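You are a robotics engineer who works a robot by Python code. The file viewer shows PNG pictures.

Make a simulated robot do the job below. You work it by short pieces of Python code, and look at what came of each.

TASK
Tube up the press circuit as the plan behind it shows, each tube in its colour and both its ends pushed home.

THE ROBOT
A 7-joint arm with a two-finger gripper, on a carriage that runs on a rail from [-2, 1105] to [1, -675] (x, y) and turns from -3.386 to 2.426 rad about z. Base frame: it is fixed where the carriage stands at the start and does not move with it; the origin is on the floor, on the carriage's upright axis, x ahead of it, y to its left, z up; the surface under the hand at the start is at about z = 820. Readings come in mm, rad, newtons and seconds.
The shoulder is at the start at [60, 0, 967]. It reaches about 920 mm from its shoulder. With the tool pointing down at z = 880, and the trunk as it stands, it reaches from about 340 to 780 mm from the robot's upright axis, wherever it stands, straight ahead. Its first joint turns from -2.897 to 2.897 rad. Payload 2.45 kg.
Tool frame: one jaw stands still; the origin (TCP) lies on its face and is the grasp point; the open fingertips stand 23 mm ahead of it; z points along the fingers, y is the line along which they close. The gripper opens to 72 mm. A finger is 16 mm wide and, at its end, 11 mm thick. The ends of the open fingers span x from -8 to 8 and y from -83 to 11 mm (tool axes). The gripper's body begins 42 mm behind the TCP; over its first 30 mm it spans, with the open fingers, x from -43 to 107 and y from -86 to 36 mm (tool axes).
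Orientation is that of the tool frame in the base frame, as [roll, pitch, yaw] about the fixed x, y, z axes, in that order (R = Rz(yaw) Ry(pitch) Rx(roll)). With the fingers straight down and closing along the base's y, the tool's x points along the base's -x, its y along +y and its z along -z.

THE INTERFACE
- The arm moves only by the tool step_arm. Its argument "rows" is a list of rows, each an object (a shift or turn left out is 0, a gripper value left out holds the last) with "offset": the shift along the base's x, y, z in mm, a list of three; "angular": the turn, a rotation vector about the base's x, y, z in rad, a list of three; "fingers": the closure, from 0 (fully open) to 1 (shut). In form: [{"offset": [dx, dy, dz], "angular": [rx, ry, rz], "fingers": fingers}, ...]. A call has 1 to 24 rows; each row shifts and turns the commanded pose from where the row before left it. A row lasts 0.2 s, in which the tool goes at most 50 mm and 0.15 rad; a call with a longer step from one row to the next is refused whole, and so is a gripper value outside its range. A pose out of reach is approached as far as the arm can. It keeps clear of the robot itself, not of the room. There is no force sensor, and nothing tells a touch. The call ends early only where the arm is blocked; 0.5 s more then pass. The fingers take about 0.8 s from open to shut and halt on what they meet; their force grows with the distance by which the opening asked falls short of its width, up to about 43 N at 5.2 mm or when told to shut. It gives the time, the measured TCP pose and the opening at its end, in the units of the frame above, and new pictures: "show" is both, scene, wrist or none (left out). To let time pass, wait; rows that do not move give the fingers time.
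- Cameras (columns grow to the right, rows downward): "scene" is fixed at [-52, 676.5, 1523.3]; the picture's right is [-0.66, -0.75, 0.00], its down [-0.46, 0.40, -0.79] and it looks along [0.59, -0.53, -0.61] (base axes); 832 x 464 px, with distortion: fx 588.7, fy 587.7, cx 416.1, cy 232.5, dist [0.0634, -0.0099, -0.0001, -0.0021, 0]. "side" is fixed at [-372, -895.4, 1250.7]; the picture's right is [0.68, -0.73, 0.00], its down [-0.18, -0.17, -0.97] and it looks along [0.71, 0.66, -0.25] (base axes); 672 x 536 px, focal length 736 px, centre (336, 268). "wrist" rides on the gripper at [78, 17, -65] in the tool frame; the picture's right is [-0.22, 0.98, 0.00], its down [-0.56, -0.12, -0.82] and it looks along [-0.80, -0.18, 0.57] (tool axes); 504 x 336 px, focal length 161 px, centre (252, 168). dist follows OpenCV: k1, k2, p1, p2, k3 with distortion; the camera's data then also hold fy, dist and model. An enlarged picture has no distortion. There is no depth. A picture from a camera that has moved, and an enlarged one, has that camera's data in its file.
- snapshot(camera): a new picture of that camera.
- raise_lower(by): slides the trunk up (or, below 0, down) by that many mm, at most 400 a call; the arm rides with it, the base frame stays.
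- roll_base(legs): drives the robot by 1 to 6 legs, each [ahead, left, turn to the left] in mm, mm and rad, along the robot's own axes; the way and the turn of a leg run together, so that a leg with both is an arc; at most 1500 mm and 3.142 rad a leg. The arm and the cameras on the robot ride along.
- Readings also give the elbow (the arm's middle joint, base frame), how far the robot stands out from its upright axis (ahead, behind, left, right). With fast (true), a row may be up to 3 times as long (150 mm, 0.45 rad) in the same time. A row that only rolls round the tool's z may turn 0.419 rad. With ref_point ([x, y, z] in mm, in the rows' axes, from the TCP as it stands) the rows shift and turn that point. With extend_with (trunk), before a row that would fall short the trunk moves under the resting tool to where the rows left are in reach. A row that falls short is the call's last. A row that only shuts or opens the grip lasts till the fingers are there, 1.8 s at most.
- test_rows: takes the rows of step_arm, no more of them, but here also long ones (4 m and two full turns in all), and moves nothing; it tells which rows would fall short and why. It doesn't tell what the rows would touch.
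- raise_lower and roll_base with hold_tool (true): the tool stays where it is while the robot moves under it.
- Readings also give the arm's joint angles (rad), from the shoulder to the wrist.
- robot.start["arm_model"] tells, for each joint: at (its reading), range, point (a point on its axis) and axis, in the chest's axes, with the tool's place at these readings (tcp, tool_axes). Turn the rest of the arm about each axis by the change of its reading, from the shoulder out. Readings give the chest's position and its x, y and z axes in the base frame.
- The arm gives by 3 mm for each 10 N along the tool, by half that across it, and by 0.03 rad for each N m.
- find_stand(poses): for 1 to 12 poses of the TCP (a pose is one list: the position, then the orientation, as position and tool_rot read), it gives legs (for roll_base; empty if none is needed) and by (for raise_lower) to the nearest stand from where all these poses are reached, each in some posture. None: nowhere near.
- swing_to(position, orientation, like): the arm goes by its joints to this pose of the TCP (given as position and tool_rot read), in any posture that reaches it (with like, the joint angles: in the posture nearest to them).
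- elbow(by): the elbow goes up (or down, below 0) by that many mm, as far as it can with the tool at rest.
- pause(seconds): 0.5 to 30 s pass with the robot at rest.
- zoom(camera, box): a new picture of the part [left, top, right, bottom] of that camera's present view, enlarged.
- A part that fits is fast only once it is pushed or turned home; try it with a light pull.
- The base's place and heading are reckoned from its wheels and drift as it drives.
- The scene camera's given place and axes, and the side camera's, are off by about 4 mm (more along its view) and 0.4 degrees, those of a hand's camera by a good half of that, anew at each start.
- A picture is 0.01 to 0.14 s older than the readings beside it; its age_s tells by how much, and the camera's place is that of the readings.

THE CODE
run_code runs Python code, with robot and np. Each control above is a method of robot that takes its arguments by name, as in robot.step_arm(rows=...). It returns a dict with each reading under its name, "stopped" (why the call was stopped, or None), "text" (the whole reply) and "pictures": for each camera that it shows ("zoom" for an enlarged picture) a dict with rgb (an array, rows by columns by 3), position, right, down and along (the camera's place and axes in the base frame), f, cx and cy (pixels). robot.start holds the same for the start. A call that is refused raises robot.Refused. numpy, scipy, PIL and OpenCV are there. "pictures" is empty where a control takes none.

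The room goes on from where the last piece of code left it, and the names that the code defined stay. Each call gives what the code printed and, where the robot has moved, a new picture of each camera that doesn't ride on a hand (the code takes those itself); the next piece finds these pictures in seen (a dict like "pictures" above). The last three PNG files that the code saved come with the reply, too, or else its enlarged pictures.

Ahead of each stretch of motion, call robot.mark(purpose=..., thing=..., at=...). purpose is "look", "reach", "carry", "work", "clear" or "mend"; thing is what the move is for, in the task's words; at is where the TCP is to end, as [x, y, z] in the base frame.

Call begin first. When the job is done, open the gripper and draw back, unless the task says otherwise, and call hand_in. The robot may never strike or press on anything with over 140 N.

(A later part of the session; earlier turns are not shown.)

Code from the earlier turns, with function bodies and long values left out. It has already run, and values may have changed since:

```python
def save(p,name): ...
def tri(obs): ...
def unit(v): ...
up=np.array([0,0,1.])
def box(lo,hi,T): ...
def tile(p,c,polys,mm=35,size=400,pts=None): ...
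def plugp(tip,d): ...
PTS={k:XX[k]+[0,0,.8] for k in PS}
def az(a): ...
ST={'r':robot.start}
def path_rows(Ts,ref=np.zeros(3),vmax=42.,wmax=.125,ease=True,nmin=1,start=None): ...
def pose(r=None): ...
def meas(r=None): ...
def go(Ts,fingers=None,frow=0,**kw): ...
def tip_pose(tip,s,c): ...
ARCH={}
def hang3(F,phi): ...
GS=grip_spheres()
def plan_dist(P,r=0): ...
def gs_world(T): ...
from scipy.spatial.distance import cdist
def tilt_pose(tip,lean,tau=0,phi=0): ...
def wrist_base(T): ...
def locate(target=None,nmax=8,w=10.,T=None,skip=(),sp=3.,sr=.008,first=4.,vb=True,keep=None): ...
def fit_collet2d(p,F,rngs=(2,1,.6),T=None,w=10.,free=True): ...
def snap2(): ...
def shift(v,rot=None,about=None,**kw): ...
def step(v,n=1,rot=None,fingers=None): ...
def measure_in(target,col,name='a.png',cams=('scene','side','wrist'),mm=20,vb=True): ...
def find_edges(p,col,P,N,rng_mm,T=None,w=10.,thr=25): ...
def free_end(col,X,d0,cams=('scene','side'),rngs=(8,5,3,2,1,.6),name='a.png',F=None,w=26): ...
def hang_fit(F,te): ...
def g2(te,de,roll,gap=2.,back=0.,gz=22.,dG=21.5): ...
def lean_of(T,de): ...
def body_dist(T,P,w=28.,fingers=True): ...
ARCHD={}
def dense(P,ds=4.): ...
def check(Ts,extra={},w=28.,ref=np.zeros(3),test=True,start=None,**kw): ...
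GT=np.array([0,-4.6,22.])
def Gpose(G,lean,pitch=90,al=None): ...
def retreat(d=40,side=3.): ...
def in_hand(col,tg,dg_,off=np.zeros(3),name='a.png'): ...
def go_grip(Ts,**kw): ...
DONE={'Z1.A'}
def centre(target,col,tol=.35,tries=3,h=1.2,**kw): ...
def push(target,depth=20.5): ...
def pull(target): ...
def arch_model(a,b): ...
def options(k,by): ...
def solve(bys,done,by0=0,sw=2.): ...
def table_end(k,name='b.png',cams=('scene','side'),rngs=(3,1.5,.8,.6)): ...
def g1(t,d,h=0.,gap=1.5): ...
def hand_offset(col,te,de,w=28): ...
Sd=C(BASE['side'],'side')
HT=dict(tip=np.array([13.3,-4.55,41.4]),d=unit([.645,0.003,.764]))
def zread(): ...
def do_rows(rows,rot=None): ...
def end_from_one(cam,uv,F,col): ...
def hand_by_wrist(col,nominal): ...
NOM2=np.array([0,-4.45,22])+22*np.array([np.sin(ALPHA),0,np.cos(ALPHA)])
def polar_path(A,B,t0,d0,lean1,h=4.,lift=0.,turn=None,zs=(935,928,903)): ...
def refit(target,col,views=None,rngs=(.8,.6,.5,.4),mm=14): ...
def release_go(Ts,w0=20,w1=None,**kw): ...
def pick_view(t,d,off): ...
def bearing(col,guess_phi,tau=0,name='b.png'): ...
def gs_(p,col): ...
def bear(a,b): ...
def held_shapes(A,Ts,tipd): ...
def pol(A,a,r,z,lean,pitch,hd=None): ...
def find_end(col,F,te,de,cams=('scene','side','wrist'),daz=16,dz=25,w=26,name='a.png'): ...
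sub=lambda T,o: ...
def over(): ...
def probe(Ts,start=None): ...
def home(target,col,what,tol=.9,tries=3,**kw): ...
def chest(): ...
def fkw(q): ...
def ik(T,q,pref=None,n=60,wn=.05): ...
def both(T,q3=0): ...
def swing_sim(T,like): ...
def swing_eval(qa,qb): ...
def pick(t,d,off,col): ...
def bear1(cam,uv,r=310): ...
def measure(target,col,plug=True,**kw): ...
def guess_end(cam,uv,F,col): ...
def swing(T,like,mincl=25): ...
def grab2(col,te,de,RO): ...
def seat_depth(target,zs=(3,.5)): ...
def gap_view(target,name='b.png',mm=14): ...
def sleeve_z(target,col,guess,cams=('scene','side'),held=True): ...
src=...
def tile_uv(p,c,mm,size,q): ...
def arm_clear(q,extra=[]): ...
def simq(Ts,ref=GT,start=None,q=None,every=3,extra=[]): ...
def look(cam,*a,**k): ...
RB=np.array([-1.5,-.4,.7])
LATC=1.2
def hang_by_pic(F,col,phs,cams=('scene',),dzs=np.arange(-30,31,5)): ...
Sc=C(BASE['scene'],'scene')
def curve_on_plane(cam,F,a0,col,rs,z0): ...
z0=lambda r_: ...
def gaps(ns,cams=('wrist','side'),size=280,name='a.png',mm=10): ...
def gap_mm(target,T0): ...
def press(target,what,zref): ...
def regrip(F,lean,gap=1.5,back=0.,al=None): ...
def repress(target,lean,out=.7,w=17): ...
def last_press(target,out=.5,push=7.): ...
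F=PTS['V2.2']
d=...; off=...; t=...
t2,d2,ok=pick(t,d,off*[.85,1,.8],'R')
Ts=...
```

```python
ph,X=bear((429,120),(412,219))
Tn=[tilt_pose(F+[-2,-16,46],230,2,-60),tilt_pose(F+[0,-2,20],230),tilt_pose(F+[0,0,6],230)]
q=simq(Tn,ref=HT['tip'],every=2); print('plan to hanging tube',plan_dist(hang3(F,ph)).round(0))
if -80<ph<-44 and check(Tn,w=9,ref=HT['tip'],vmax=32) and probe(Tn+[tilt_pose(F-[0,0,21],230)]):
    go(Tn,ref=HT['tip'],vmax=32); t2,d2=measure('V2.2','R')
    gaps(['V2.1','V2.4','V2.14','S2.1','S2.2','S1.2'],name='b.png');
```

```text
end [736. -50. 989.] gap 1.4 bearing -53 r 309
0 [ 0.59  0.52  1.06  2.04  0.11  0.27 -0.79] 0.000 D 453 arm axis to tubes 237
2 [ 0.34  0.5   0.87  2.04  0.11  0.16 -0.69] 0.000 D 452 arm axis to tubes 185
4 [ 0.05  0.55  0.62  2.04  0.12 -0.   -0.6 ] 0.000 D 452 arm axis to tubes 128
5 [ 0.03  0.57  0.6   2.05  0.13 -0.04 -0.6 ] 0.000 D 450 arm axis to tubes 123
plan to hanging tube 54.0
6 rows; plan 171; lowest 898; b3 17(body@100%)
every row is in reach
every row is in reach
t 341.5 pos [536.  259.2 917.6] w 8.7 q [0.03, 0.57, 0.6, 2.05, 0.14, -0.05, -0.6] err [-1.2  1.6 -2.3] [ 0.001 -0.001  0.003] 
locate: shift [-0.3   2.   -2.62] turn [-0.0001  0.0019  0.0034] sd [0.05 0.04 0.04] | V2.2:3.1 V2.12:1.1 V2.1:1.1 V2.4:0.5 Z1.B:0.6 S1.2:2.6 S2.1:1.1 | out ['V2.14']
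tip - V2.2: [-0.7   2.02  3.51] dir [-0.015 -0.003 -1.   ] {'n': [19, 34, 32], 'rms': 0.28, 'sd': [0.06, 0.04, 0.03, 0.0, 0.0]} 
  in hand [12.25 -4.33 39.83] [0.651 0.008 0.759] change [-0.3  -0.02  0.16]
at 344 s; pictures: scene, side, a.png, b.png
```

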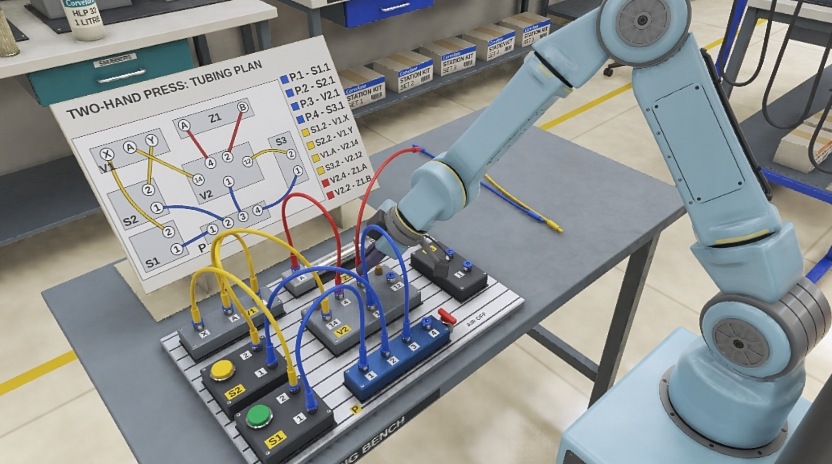

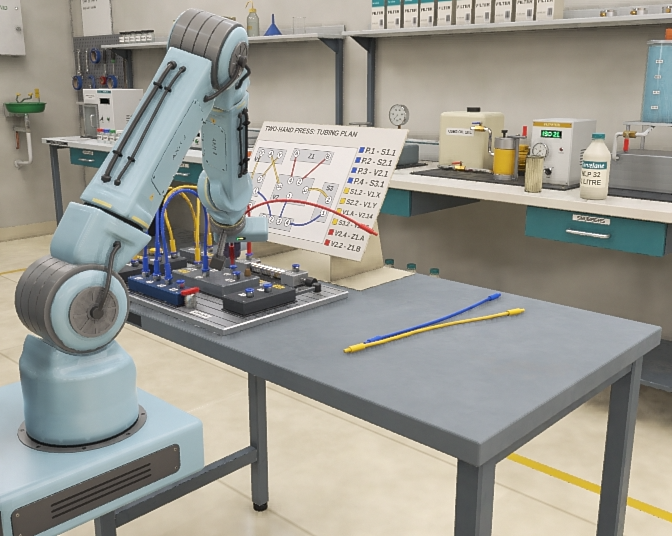

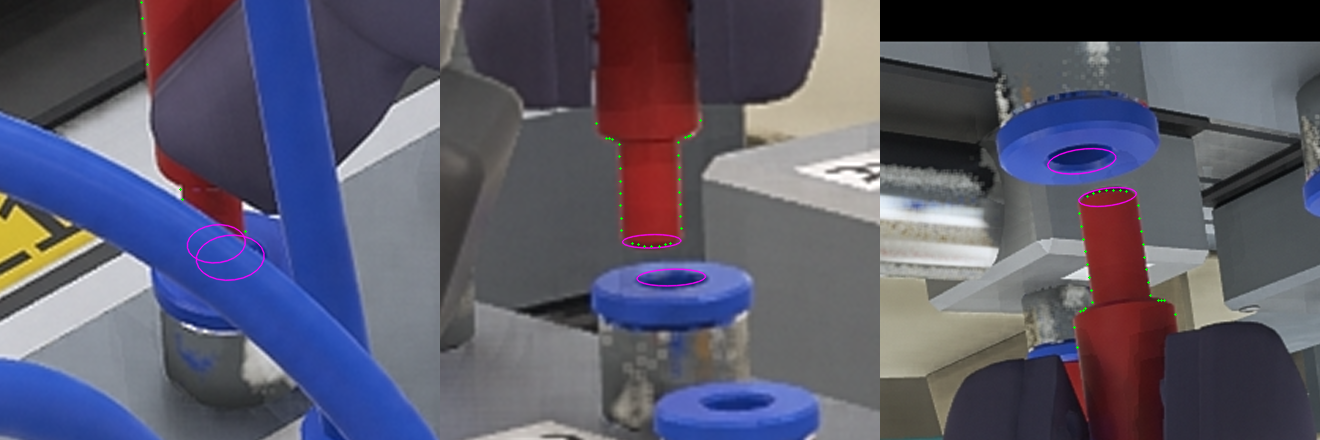

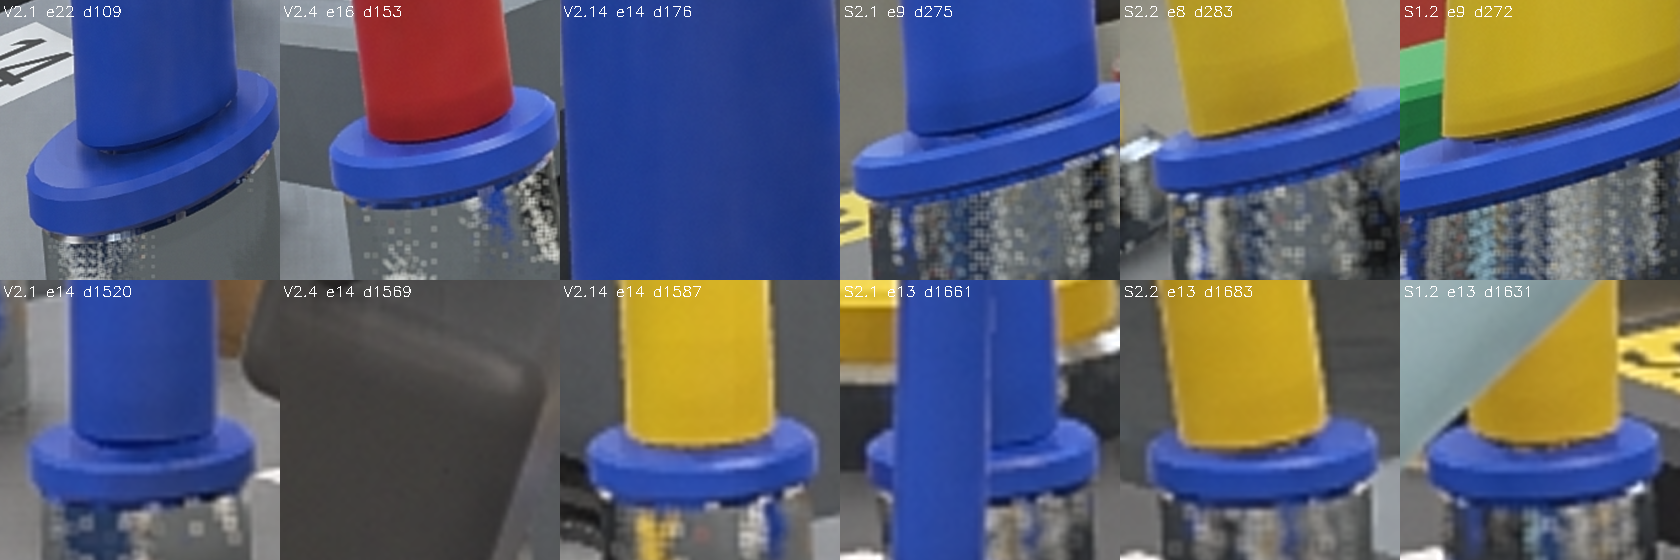

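```python
EXTRA=-1.8; LAG=1.4
def press(target,what,zref):
    u=unit(pose()[1][:,2]*[1,1,0])*LATC
    r=do_rows([dict(offset=((u-up*(16+EXTRA))*f).round(3).tolist()) for f in(.4,.35,.25)]+[dict(),dict()]); z1=zread(); got=zref-z1; lag=z1-pose()[0][2]-ST['base']; print('depth by readings %.1f, push lag %.1f'%(got,lag)); im=gap_view(target)
    if r['stopped'] or got<9.3: print('NOT HOME'); return False
    robot.mark(purpose='work',thing='light pull on %s in %s'%(what,target),at=meas()[0].round(0).tolist())
    nom=20.5+EXTRA-10.8; rise=min(nom,lag+.7)+LAG
    do_rows([dict(offset=(-u+up*rise*.7).round(3).tolist()),dict(offset=[0,0,round(rise*.3,3)]),dict(),dict()]); z2=zread(); im2=gap_view(target,None); save(np.vstack([im,im2]) if im.shape==im2.shape else im2,'b.png')
    held=z2-z1<1.4; print('under the pull: rose %.1f, lag %.1f'%(z2-z1,pose()[0][2]+ST['base']-z2),'HOLDS' if held else 'FREE?'); ST['z1']=z1
    if held: DONE.add(target)
    return held
ok=home('V2.2','R','the red tube end'); print(ok); ST.pop('est',None)
```

```text
t 344.9 pos [536.9 256.5 915.2] w 8.7 q [0.04, 0.58, 0.61, 2.05, 0.13, -0.05, -0.6] err [-0.9  0.5 -2.5] [ 0.001 -0.001  0.003] 
locate: shift [-0.08  1.22 -2.35] turn [ 0.0017 -0.0018  0.0034] sd [0.05 0.04 0.04] | V2.2:2.3 V2.12:1.1 V2.1:1.1 Z1.B:0.5 S1.2:1.1 S2.1:0.5 | out ['V2.4', 'V2.14']
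tip - V2.2: [ 0.28 -0.27  1.52] dir [-0.012 -0.004 -1.   ] {'n': [15, 34, 33], 'rms': 0.31, 'sd': [0.06, 0.04, 0.04, 0.0, 0.0]} 
  in hand [12.28 -4.37 39.96] [0.653 0.007 0.757] change [ 0.06  0.02 -0.12]
base -1.81
t 345.7 pos [536.1 256.7 911.4] w 8.7 q [0.03, 0.59, 0.6, 2.06, 0.14, -0.07, -0.6] err [-1.5  0.5 -0.3] [ 0.003 -0.005  0.005] 
seated: by readings 2.4, by picture 2.4 (n 32, side 0.03)
t 347.1 pos [536.4 257.1 904. ] w 8.7 q [0.03, 0.61, 0.6, 2.07, 0.14, -0.11, -0.6] err [-2.   0.   6.5] [ 0.007 -0.011  0.003] 
depth by readings 10.8, push lag 7.9
t 348.6 pos [536.8 257.4 904.2] w 8.7 q [0.03, 0.6, 0.6, 2.06, 0.13, -0.08, -0.6] err [-0.8  1.2 -2.6] [-0.001  0.003  0.003] 
under the pull: rose 0.9, lag 0.5 HOLDS
True
at 349 s; pictures: scene, side, a.png, b.png
```

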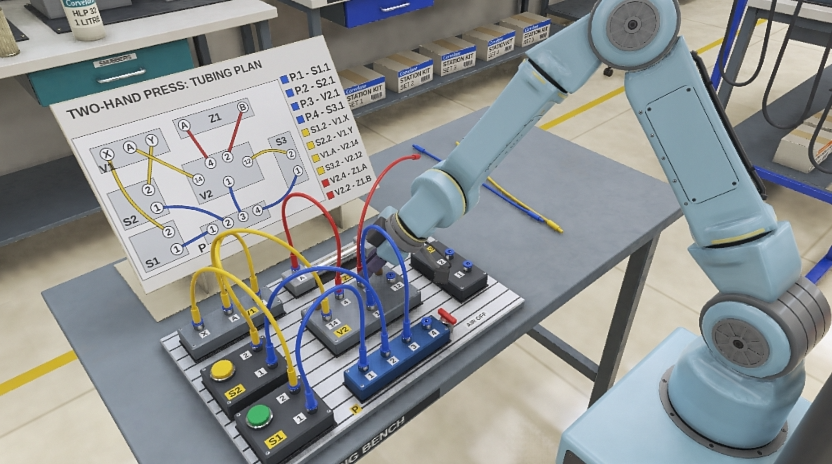

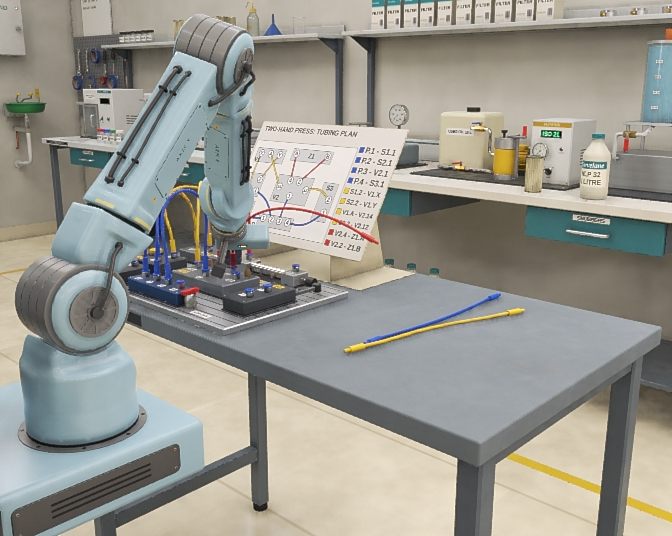

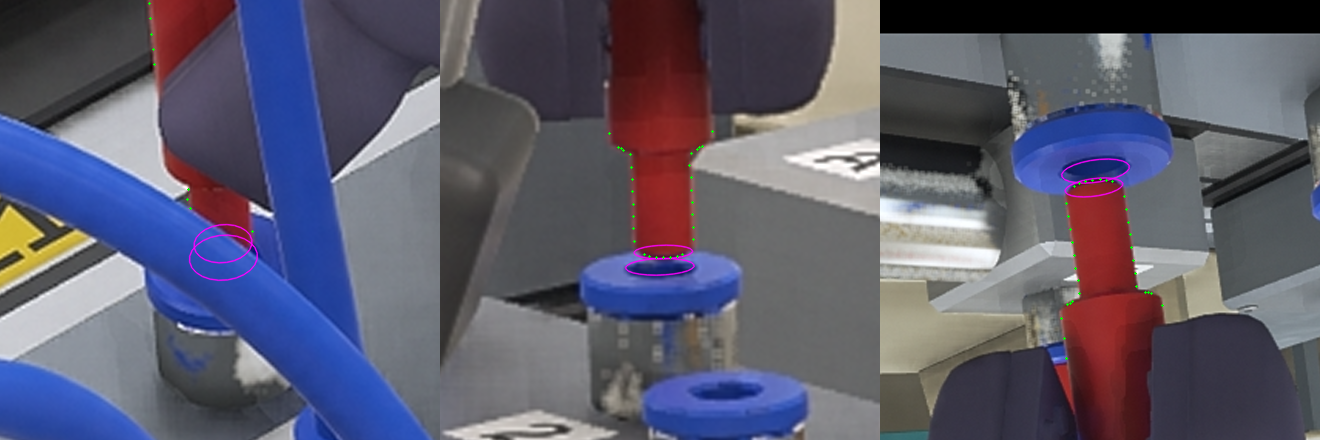

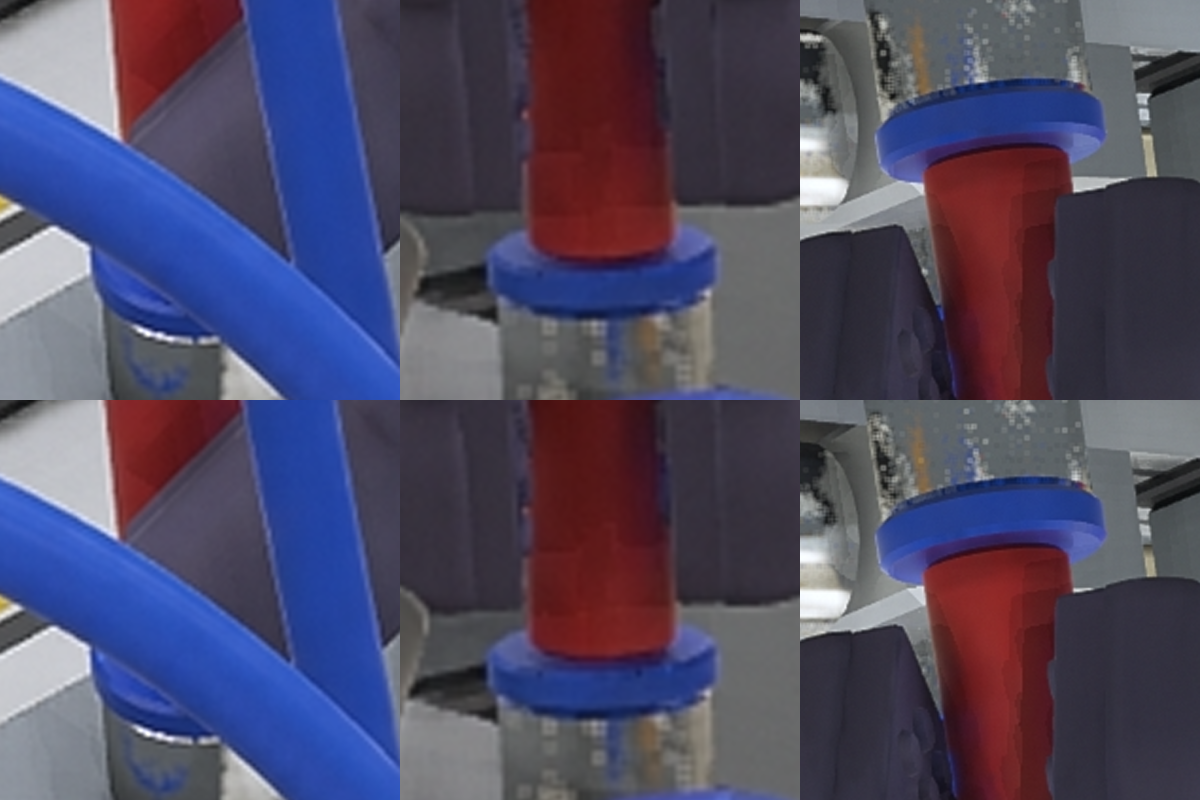

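```python
F=PTS['V2.2']; B=PTS['Z1.B']
Xt,e=tri([(Sc,(419.5,158)),(Sd,(379,243.5))]); print(Xt,e); a0=np.degrees(np.arctan2(*(Xt-F)[[1,0]]))
te,de=find_end('R',F,Xt,az(a0)*np.cos(.47)-up*np.sin(.47),cams=('scene','side'),daz=5,dz=10,w=9); H=hang_fit(F,te)
for lean in(255,270,285,300):
    T=tip_pose(B-11*up,-up,az(lean)); print(lean,'plan %.0f'%plan_dist(gs_world(T),GS[:,3]),'r2',body_dist(T,dense(ARCH['r2'][:-6]),18),body_dist(T,dense(ARCH['r2'][6:]),18))
for RO in(0,15,30,45): T=g2(te,de,RO); print(RO,'lean %.0f plan %.0f'%(lean_of(T,de),plan_dist(gs_world(T),GS[:,3])))
RO=30; Tpre=g2(te,de,RO,back=32,gap=7)
Ts=[retreat(14,3),retreat(45,5),Gpose([550,130,965],245,76),(Tpre[0]+[-45,-15,15],Tpre[1]),Tpre]
ok=check(Ts,{'hang':H[5:-6]},ref=GT,w=26); q=simq(Ts,every=2)
Tn=[g2(te,de,RO),Gpose([690,90,950],275,60),Gpose(B+[0,0,25],275,90),Gpose(B+[0,0,0],275,90)]; simq(Tn,start=Tpre,q=q,every=3); probe(Ts+Tn)
```

```text
[702.95956817   4.27506796 937.28722349] [1.7180198345165922, 1.71801983451656]
coarse [701.   3. 940.] score 14.5
free end [702.7   4.5 938.8] [ 0.425 -0.784 -0.453] pitch 27 heading -62 az -60.1 r 303 {'n': [50, 63], 'rms': 0.42, 'sd': [0.07, 0.06, 0.04, 0.0, 0.0]}
255 plan 44 r2 (np.float64(12.319594958802002), 'motor') (np.float64(1.5376723287079157), 'fix')
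270 plan 29 r2 (np.float64(12.465433171195476), 'motor') (np.float64(1.5376723287079175), 'fix')
285 plan 18 r2 (np.float64(12.581123502306335), 'motor') (np.float64(1.5376723287079175), 'fix')
300 plan 11 r2 (np.float64(12.658774938036949), 'motor') (np.float64(1.5376723287078846), 'fix')
0 lean 298 plan 50
15 lean 283 plan 66
30 lean 268 plan 73
45 lean 253 plan 78
15 rows; plan 100; lowest 885; b3 19(body@0%), hang 9(motor@0%)
every row is in reach
0 [ 0.03  0.6   0.6   2.06  0.13 -0.08 -0.6 ] 0.000 D 447 arm axis to tubes 123
2 [ 0.19  0.48  0.72  2.09  0.05  0.12 -0.67] 0.000 D 438 arm axis to tubes 161
4 [ 0.44  0.47  0.84  2.   -0.11  0.48 -0.92] 0.000 D 464 arm axis to tubes 235
6 [ 0.47  0.46  0.79  1.89 -0.31  0.73 -1.1 ] 0.000 D 493 arm axis to tubes 278
8 [ 0.44  0.42  0.71  1.87 -0.49  0.77 -1.18] 0.000 D 499 arm axis to tubes 295
10 [ 0.39  0.4   0.62  1.87 -0.67  0.75 -1.2 ] 0.000 D 500 arm axis to tubes 300
12 [ 0.29  0.4   0.5   1.86 -0.9   0.72 -1.16] 0.000 D 503 arm axis to tubes 294
14 [ 0.16  0.5   0.41  1.74 -1.09  0.74 -1.1 ] 0.000 D 534 arm axis to tubes 276
15 [ 0.14  0.54  0.4   1.69 -1.11  0.76 -1.1 ] 0.000 D 545 arm axis to tubes 272
0 [ 0.14  0.54  0.4   1.69 -1.11  0.76 -1.1 ] 0.000 D 545 arm axis to tubes 272
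3 [ 0.19  0.68  0.53  1.48 -0.91  0.98 -1.39] 0.000 D 593 arm axis to tubes 280
6 [ 0.22  0.82  0.64  1.22 -0.75  1.35 -1.68] 0.000 D 644 arm axis to tubes 300
9 [ 0.3   0.9   0.82  1.3  -0.51  1.23 -1.66] 0.000 D 630 arm axis to tubes 281
12 [ 0.39  1.04  0.94  1.44 -0.36  0.97 -1.68] 0.000 D 601 arm axis to tubes 276
every row is in reach
at 349 s; pictures: scene, side, a.png
```

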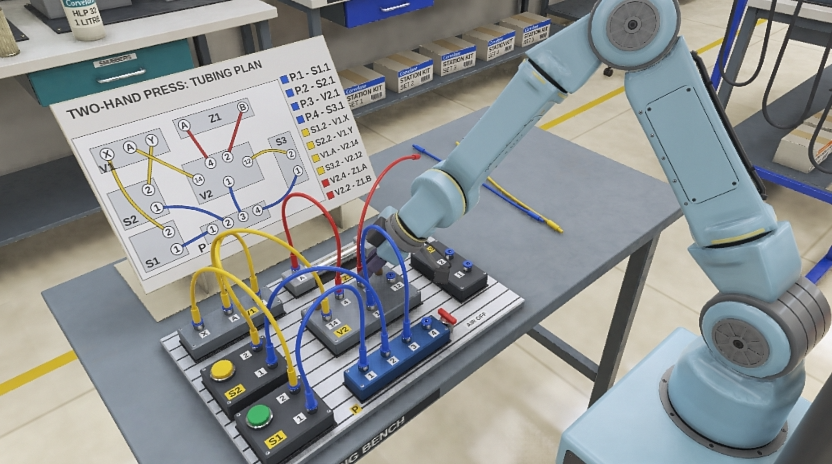

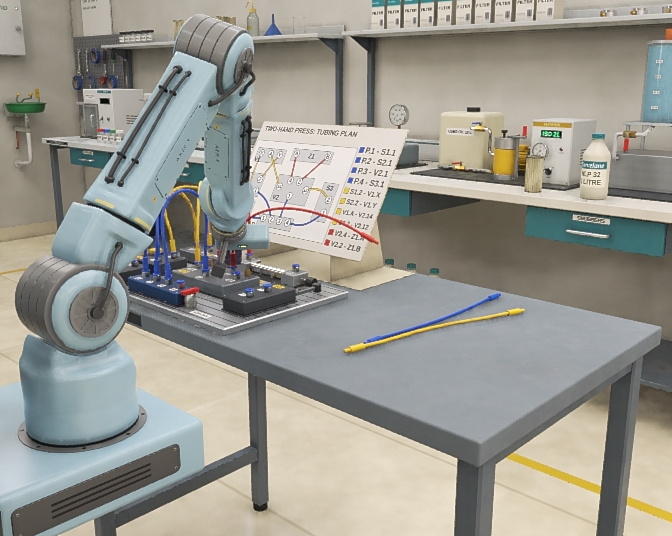

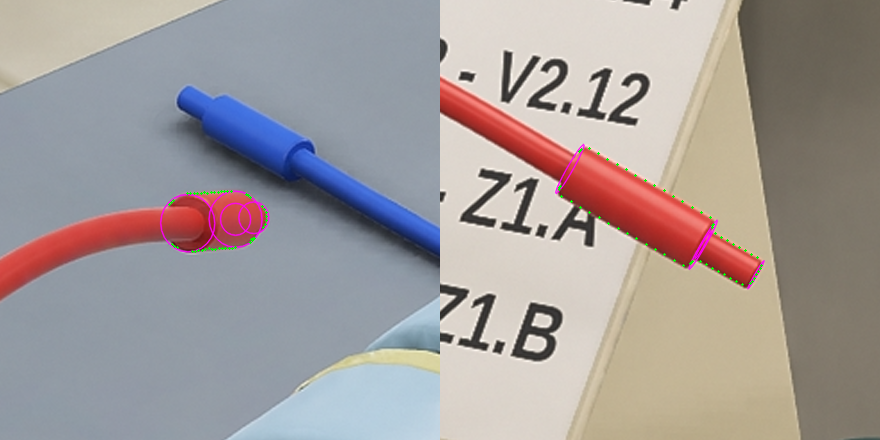

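```python
RO=38; Tpre=g2(te,de,RO,back=32,gap=7)
Ts=[retreat(14,3),retreat(45,5),Gpose([520,130,960],242,78),(Tpre[0]+[-55,-25,12],Tpre[1]),Tpre]
_,Tf=path_rows(Ts,ref=GT,vmax=20); print([round(body_dist(T,dense(H[5:-6]),26)[0]) for T in Tf])
if check(Ts,{'hang':H[5:-6]},ref=GT,w=26):
    robot.mark(purpose='reach',thing='free end of the red tube',at=g2(te,de,RO)[0].round(0).tolist())
    r=release_go(Ts,18,26,ref=GT); te,de=find_end('R',F,te,de,cams=('scene','side'),daz=12,dz=15,name='b.png')
def aim2(col,target):
    Te=locate(target,w=26); offl=Te[0]+Te[1]@GT-pose()[0]-pose()[1]@GT; ST.pop('est',None)
    if len(ST['loc']['good'])<3: offl=meas()[0]-pose()[0]-RB
    off=hand_offset(col,te,de,26); v=unit(te-de*20-wrist_base(pose())['position']); off=off+v*((offl-off)@v); print('by collars',offl.round(2),'used',off.round(2))
    T=(pose()[0]+off,pose()[1]); c=T[0]+T[1]@[0,0,15]; V=[look(k,c,38) for k in('scene','side')]
    save(np.hstack([tile(p,c,box((-7.7,.9,-31),(7.7,3,23),T)+plugp(te,de),38,440) for p in V if p is not None]+[ST['ho']]),'a.png'); return off
off=aim2('R','Z1.B')
```

```text
[9, 18, 20, 25, 31, 38, 45, 52, 60, 69, 78, 81, 82, 81, 81, 79, 77, 73, 67, 57, 45, 37, 32]
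15 rows; plan 104; lowest 885; b3 19(body@0%), hang 9(motor@0%)
every row is in reach
t 352.4 pos [652.4  19.2 984.6] w 26.1 q [0.06, 0.5, 0.28, 1.79, -1.18, 0.58, -0.8] err [-2.3  1.9 -1.4] [-0.001  0.001 -0.002] 
coarse [706.   4. 931.] score 14.6
free end [708.    4.5 930.8] [ 0.432 -0.769 -0.471] pitch 28 heading -61 az -59.2 r 306 {'n': [50, 61], 'rms': 0.44, 'sd': [0.07, 0.06, 0.04, 0.0, 0.0]}
locate: shift [-0.77  1.15 -2.79] turn [-0.0015 -0.0008 -0.0008] sd [0.11 0.12 0.18] | Z1.B:0.4 S3.2:0.3 V2.12:0.5 V2.2:0.4 V2.1:0.5 P.4:1.1 P.3:0.2 P.2:0.8 | out []
hand offset [-1.05  0.72 -2.21] [63] 0.18
by collars [-0.76  1.11 -2.77] used [-0.61  1.03 -2.69]
at 352 s; pictures: scene, side, b.png, a.png
```

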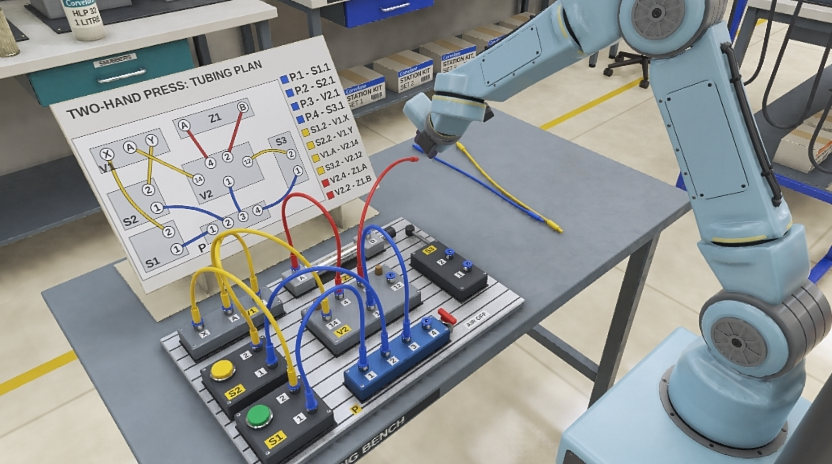

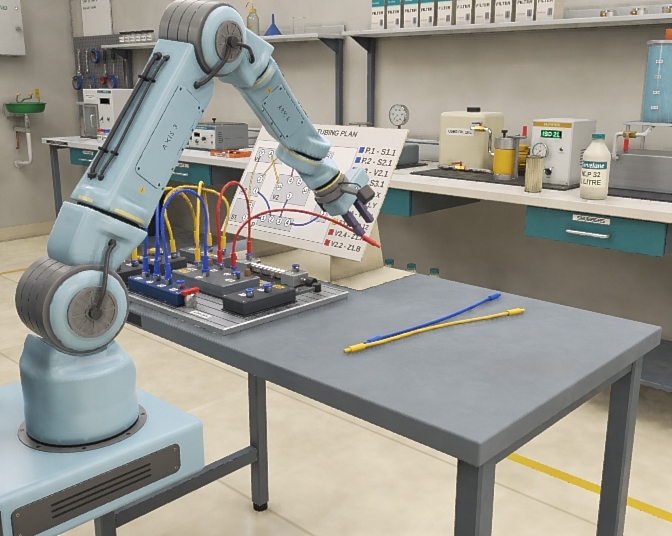

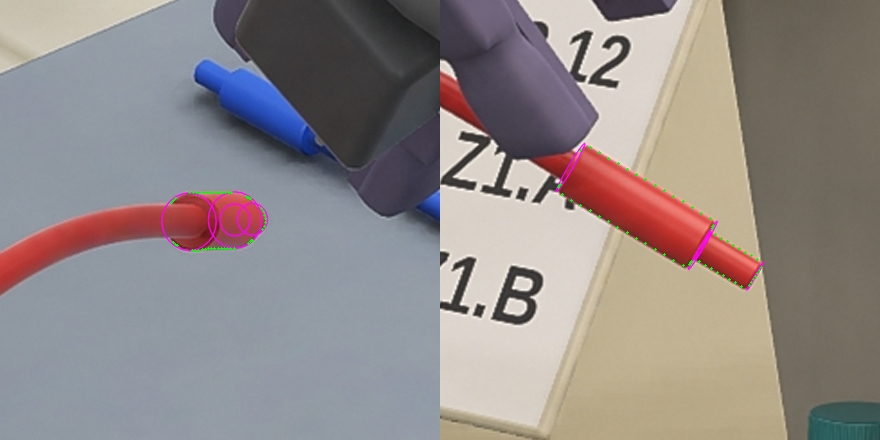

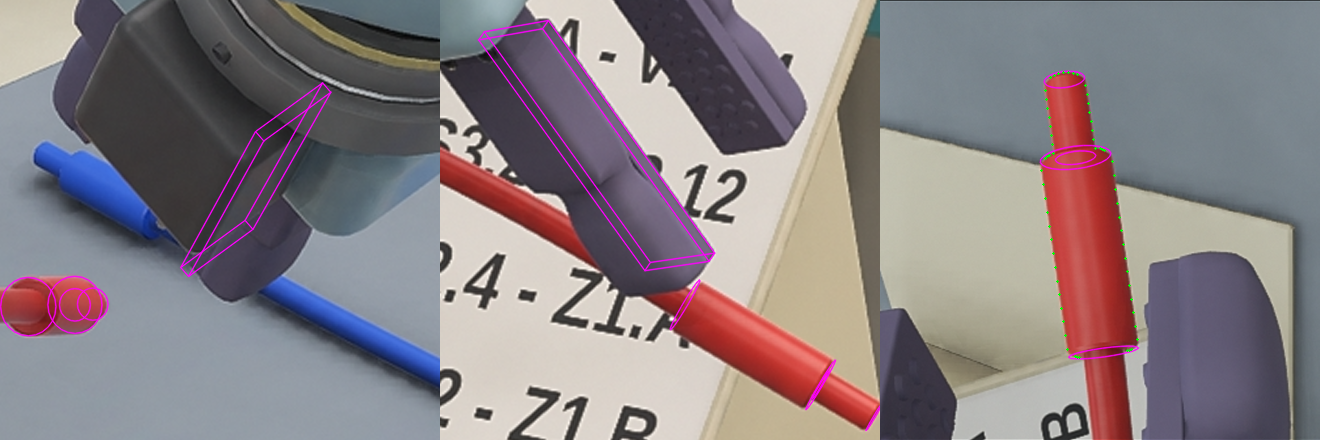

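```python
tc=te-off
go_grip([g2(tc,de,RO,gap=5,back=19,dG=21,gz=21),g2(tc,de,RO,gap=1.8,dG=21,gz=21)],vmax=24,ref=GT); t2,d2,ok=hand_by_wrist('R',NOM2); A=F; F=B
Ts=polar_path(A,F,t2,d2,258,h=7)
for (P,c),T in zip(held_shapes(A,Ts,(HT['tip'],HT['d'])),Ts): print(round(c,2),{k:cdist(dense(P),dense(v)).min().round(0) for k,v in ARCHD.items() if k in('r1','b3')},'top %.0f plan %.0f'%(P[:,2].max(),plan_dist(P)))
simq(Ts,ref=HT['tip'])
if ok and check(Ts,w=9,ref=HT['tip']) and probe(Ts+[tilt_pose(F-[0,0,21],258)]):
    robot.mark(purpose='carry',thing='red tube, second end, to Z1.B',at=Ts[-1][0].round(0).tolist())
    go(Ts,ref=HT['tip']); t2,d2=measure('Z1.B','R')
```

```text
t 354.1 pos [682.4  23.5 955. ] w 8.4 q [0.05, 0.6, 0.27, 1.7, -1.18, 0.56, -0.8] err [ 0.3  0.9 -1.6] [ 0.    -0.001  0.002] 
in hand [12.65 -3.33 37.81] [0.639 0.025 0.769] [42] 0.33
0.0 {'r1': np.float64(44.0), 'b3': np.float64(58.0)} top 1025 plan 79
0.0 {'r1': np.float64(44.0), 'b3': np.float64(56.0)} top 1049 plan 90
0.0 {'r1': np.float64(42.0), 'b3': np.float64(51.0)} top 1051 plan 99
0.0 {'r1': np.float64(42.0), 'b3': np.float64(51.0)} top 1043 plan 102
0 [ 0.05  0.59  0.27  1.7  -1.18  0.56 -0.81] 0.000 D 542 arm axis to tubes 262
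3 [ 0.28  0.64  0.57  1.62 -0.85  0.62 -1.11] 0.000 D 562 arm axis to tubes 291
6 [ 0.42  0.76  0.82  1.53 -0.62  0.74 -1.28] 0.000 D 581 arm axis to tubes 309
9 [ 0.46  0.87  0.98  1.55 -0.44  0.74 -1.25] 0.000 D 577 arm axis to tubes 284
11 [ 0.46  0.94  0.99  1.62 -0.39  0.64 -1.2 ] 0.000 D 562 arm axis to tubes 263
11 rows; plan 50; lowest 897; 
every row is in reach
every row is in reach
t 356.7 pos [639.4 170.5 917.7] w 8.4 q [0.46, 0.94, 1.0, 1.62, -0.39, 0.64, -1.2] err [-0.9  2.  -1.8] [0.005 0.002 0.003] 
locate: shift [ 0.07  1.73 -2.27] turn [0.0034 0.0017 0.0029] sd [0.07 0.09 0.07] | Z1.B:0.4 V2.12:0.4 V2.2:0.9 V2.1:0.9 V2.4:4.6 Z1.A:0.3 | out ['V2.14', 'V1.Y']
tip - Z1.B: [0.75 3.42 4.55] dir [ 0.003  0.031 -1.   ] {'n': [38, 35, 32], 'rms': 0.39, 'sd': [0.05, 0.05, 0.03, 0.0, 0.0]} 
  in hand [11.5  -3.74 39.05] [0.617 0.027 0.786] change [ 0.79  1.54 -0.21]
at 357 s; pictures: scene, side, c.png, a.png
```

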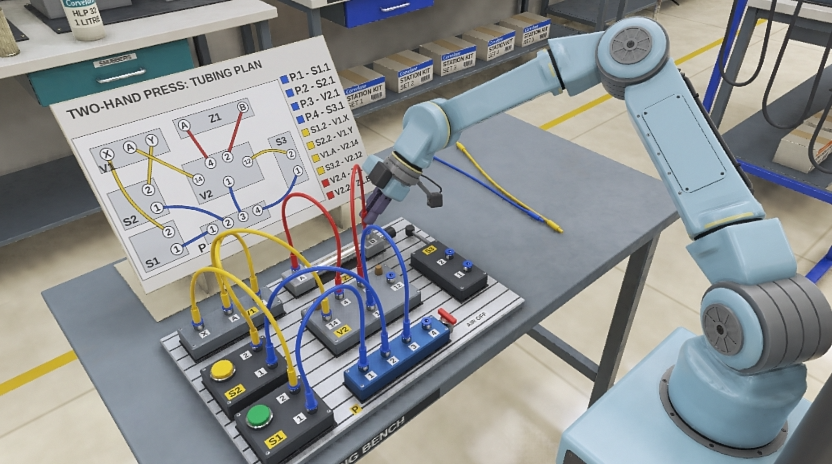

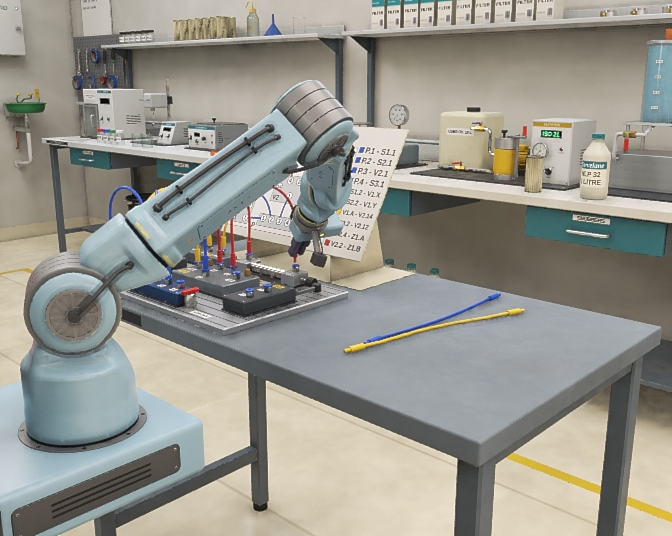

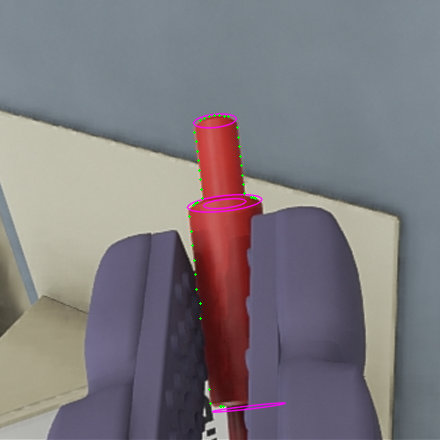

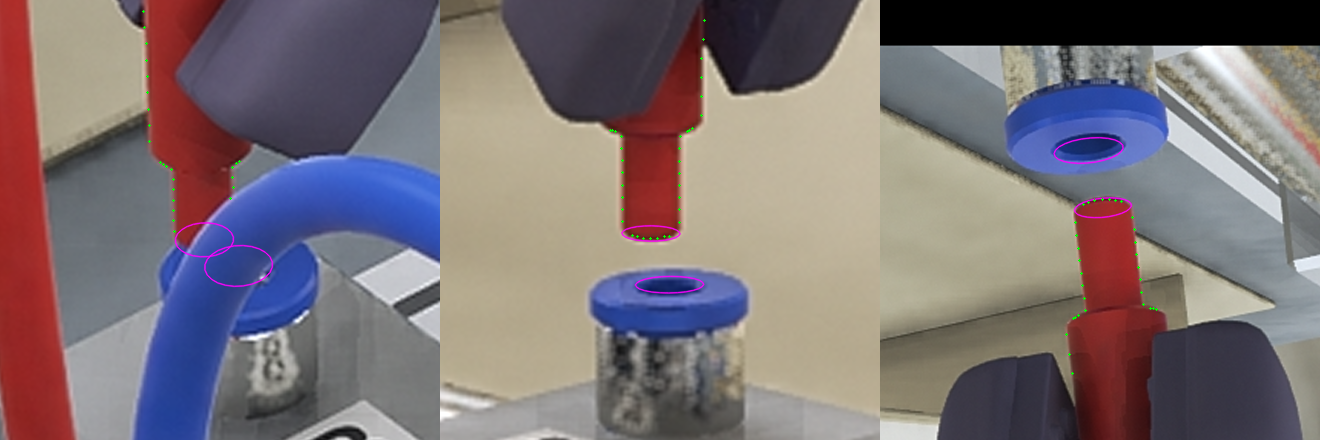

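```python
src=src.replace("np.linalg.norm(tilt)>.04","np.linalg.norm(tilt)>.022"); exec(src); LAG=1.6
ok=home('Z1.B','R','the red tube end'); print(ok); ST.pop('est',None)
```

```text
t 357.1 pos [637.4 167.5 915.6] w 8.4 q [0.45, 0.93, 0.98, 1.63, -0.39, 0.64, -1.19] err [-2.3  1.1 -1. ] [ 0.005 -0.002  0.001] 
locate: shift [-0.95  1.13 -1.57] turn [ 0.0035 -0.0024  0.0015] sd [0.08 0.09 0.07] | Z1.B:0.5 V2.12:0.4 V2.2:0.9 V2.1:0.5 Z1.A:0.6 | out ['V2.4', 'V2.14', 'V1.Y']
tip - Z1.B: [-0.7  -0.22  1.97] dir [ 0.008 -0.    -1.   ] {'n': [28, 35, 33], 'rms': 0.47, 'sd': [0.04, 0.05, 0.03, 0.0, 0.0]} 
  in hand [11.56 -3.79 39.07] [0.622 0.023 0.783] change [ 0.04 -0.05 -0.06]
base -1.16
t 357.8 pos [639.7 167.  911. ] w 8.4 q [0.45, 0.94, 0.98, 1.63, -0.4, 0.63, -1.19] err [-0.5  0.4  0.9] [ 0.008 -0.006  0.002] 
seated: by readings 2.5, by picture 2.9 (n 29, side -0.02)
t 358.8 pos [637.4 167.2 902.4] w 8.4 q [0.44, 0.96, 0.97, 1.64, -0.4, 0.61, -1.19] err [-3.1 -0.5  6.5] [ 0.014 -0.011  0.003] 
depth by readings 10.6, push lag 8.1
t 359.7 pos [637.7 167.6 902.7] w 8.4 q [0.44, 0.95, 0.96, 1.63, -0.4, 0.62, -1.19] err [-2.5  1.  -2.7] [0.    0.003 0.002] 
under the pull: rose 0.3, lag 1.1 HOLDS
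True
at 360 s; pictures: scene, side, a.png, b.png
```

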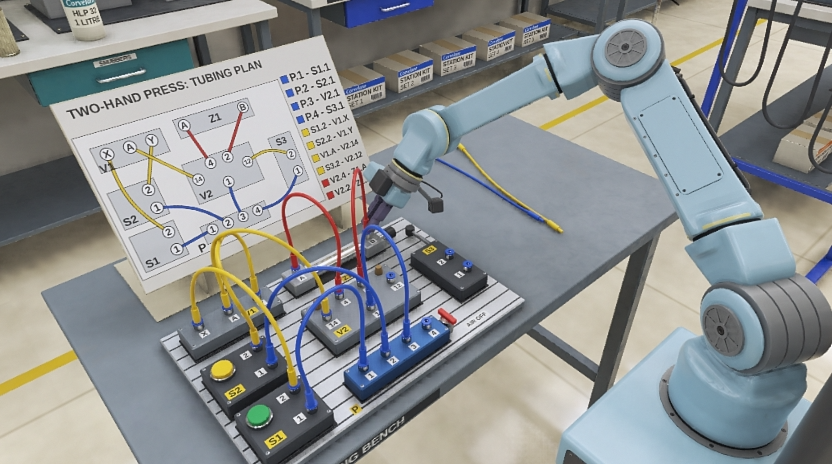

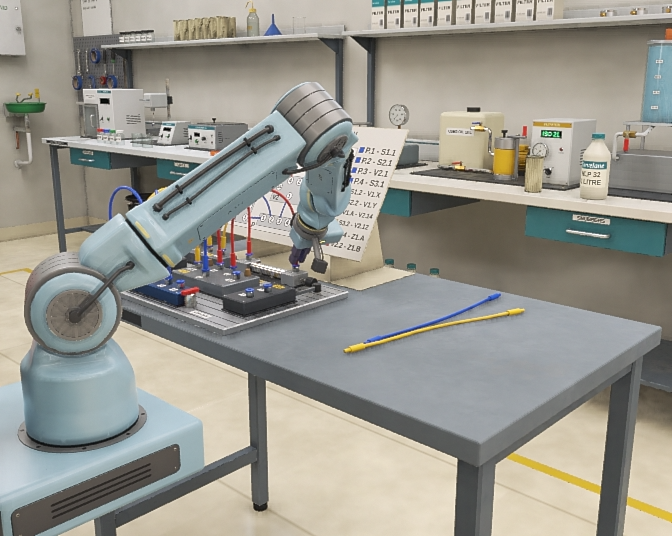

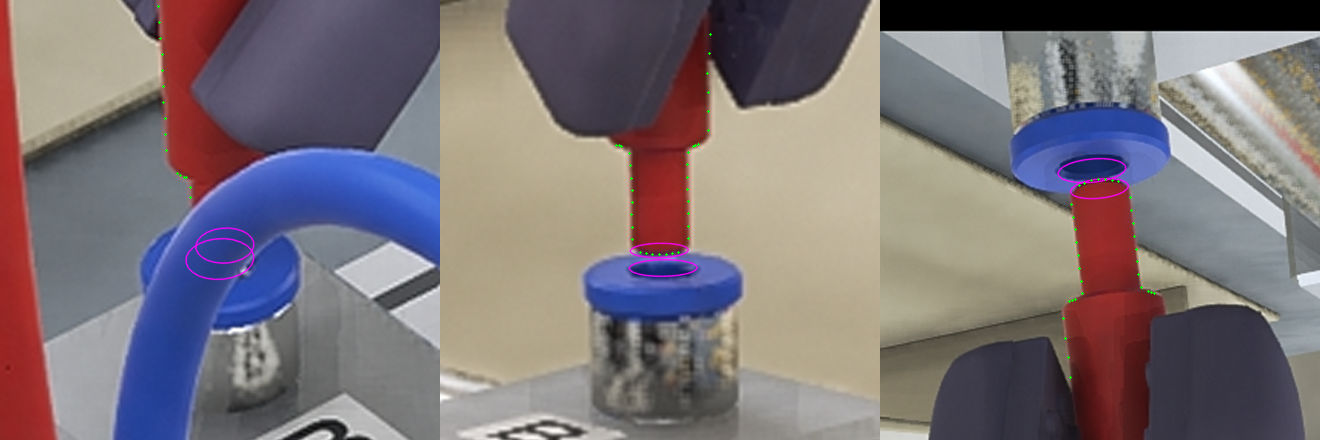

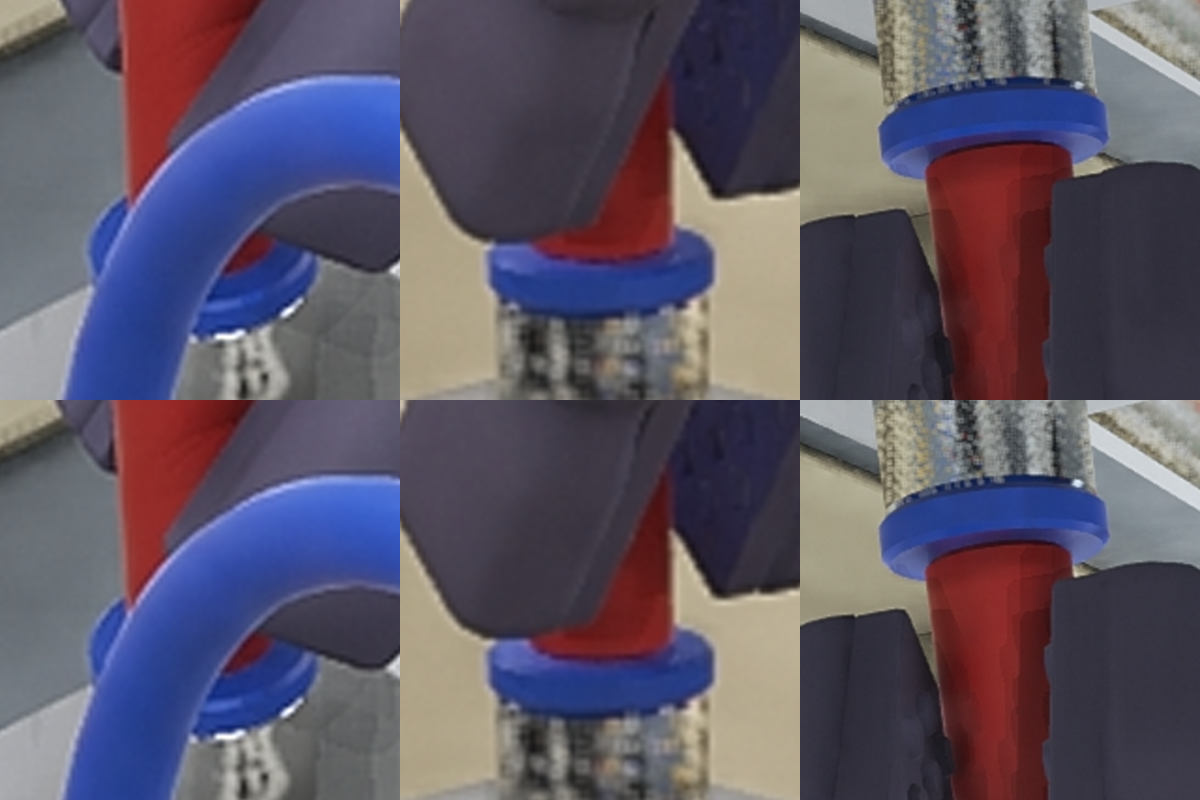

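```python
ARCHD['r2']=ARCH['r2']; ALLP=np.vstack([dense(v,8) for v in ARCHD.values()])
F=PTS['V2.12']
for lean in(180,190,200,210,220):
    T=tilt_pose(F-11*up,lean); W=gs_world(T); print(lean,{k:(round(body_dist(T,dense(v),18)[0]),body_dist(T,dense(v),18)[1]) for k,v in ARCHD.items() if k in('r2','b3')},[round(body_dist(T,dense(hang3(F,ph)[6:]),9)[0]) for ph in(275,290,305)],'camera',W[-6].round(0),both(T,.6)[:1])
print([(ph,cdist(dense(hang3(F,ph)),dense(ARCH['r2'])).min().round(0),plan_dist(hang3(F,ph)).round(0)) for ph in(275,290,305,320)])
t,d=table_end('Y2n')
Ts=[retreat(14,3),retreat(45,5),Gpose([590,50,955],230,62),Gpose([515,-70,930],195,25),g1(t,d,62,3),g1(t,d,25,2.5)]
ok=check(Ts,ref=GT,w=20,vmax=45,wmax=.135); q=simq(Ts,every=3)
if ok:
    robot.mark(purpose='reach',thing='yellow tube on the bench',at=g1(t,d)[0].round(0).tolist())
    r=release_go(Ts,20,ref=GT,vmax=45,wmax=.135)
    if not r['stopped']: t,d=table_end('Y2n',None); off=hand_offset('Y',t,d,20); pick_view(t,d,off)
```

```text
180 {'b3': (3, 'wrist'), 'r2': (29, 'fix')} [14, 18, 21] camera [399. 251. 905.] [[-0.17, 0.56, 0.6, 2.14, -1.92, 0.81, 1.92]]
190 {'b3': (23, 'wrist'), 'r2': (31, 'fix')} [11, 15, 19] camera [396. 229. 905.] [[-0.12, 0.54, 0.6, 2.18, -2.03, 0.67, 1.93]]
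200 {'b3': (37, 'body'), 'r2': (33, 'fix')} [9, 12, 16] camera [397. 206. 905.] [[-0.06, 0.53, 0.6, 2.2, -2.17, 0.53, 1.95]]
210 {'b3': (44, 'motor'), 'r2': (35, 'fix')} [6, 10, 14] camera [403. 184. 905.] [[-0.0, 0.52, 0.6, 2.22, -2.35, 0.39, 2.01]]
220 {'b3': (48, 'motor'), 'r2': (38, 'fix')} [4, 8, 11] camera [412. 163. 905.] [[0.06, 0.53, 0.61, 2.21, -2.59, 0.25, 2.13]]
[(275, np.float64(49.0), np.float64(227.0)), (290, np.float64(49.0), np.float64(168.0)), (305, np.float64(49.0), np.float64(109.0)), (320, np.float64(46.0), np.float64(44.0))]
Y2n [ 447.6 -141.8  824.5] [-0.985  0.172  0.001] [63, 63] 0.22 moved [-0.  -0.1  0.1]
19 rows; plan 44; lowest 865; r2 1(fix@0%)
every row is in reach
0 [ 0.44  0.95  0.96  1.63 -0.4   0.63 -1.19] 0.000 D 561 arm axis to tubes 142
3 [ 0.51  0.73  0.91  1.7  -0.39  0.76 -1.08] 0.000 D 542 arm axis to tubes 207
6 [ 0.42  0.56  0.7   1.73 -0.47  0.93 -0.86] 0.000 D 536 arm axis to tubes 232
9 [ 0.34  0.53  0.53  1.7  -0.6   1.2  -0.72] 0.000 D 543 arm axis to tubes 244
12 [ 0.29  0.57  0.4   1.66 -0.71  1.48 -0.63] 0.000 D 552 arm axis to tubes 253
15 [ 0.3   0.65  0.29  1.61 -0.79  1.76 -0.63] 0.000 D 565 arm axis to tubes 284
18 [ 0.36  0.79  0.19  1.54 -0.84  2.02 -0.68] 0.000 D 580 arm axis to tubes 343
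20 [ 0.37  0.89  0.17  1.52 -0.81  1.99 -0.62] 0.000 D 585 arm axis to tubes 348
t 364.4 pos [ 487.4 -140.5  866.2] w 20.0 q [0.37, 0.89, 0.17, 1.52, -0.8, 1.98, -0.62] err [0.  0.5 0.4] [ 0.003 -0.003 -0.   ] 
Y2n [ 447.6 -141.8  824.5] [-0.985  0.172  0.001] [63, 63] 0.21 moved [-0.  0. -0.]
hand offset [ 1.78 -0.13 -0.21] [43] 0.32
at 364 s; pictures: scene, side, b.png, a.png
```

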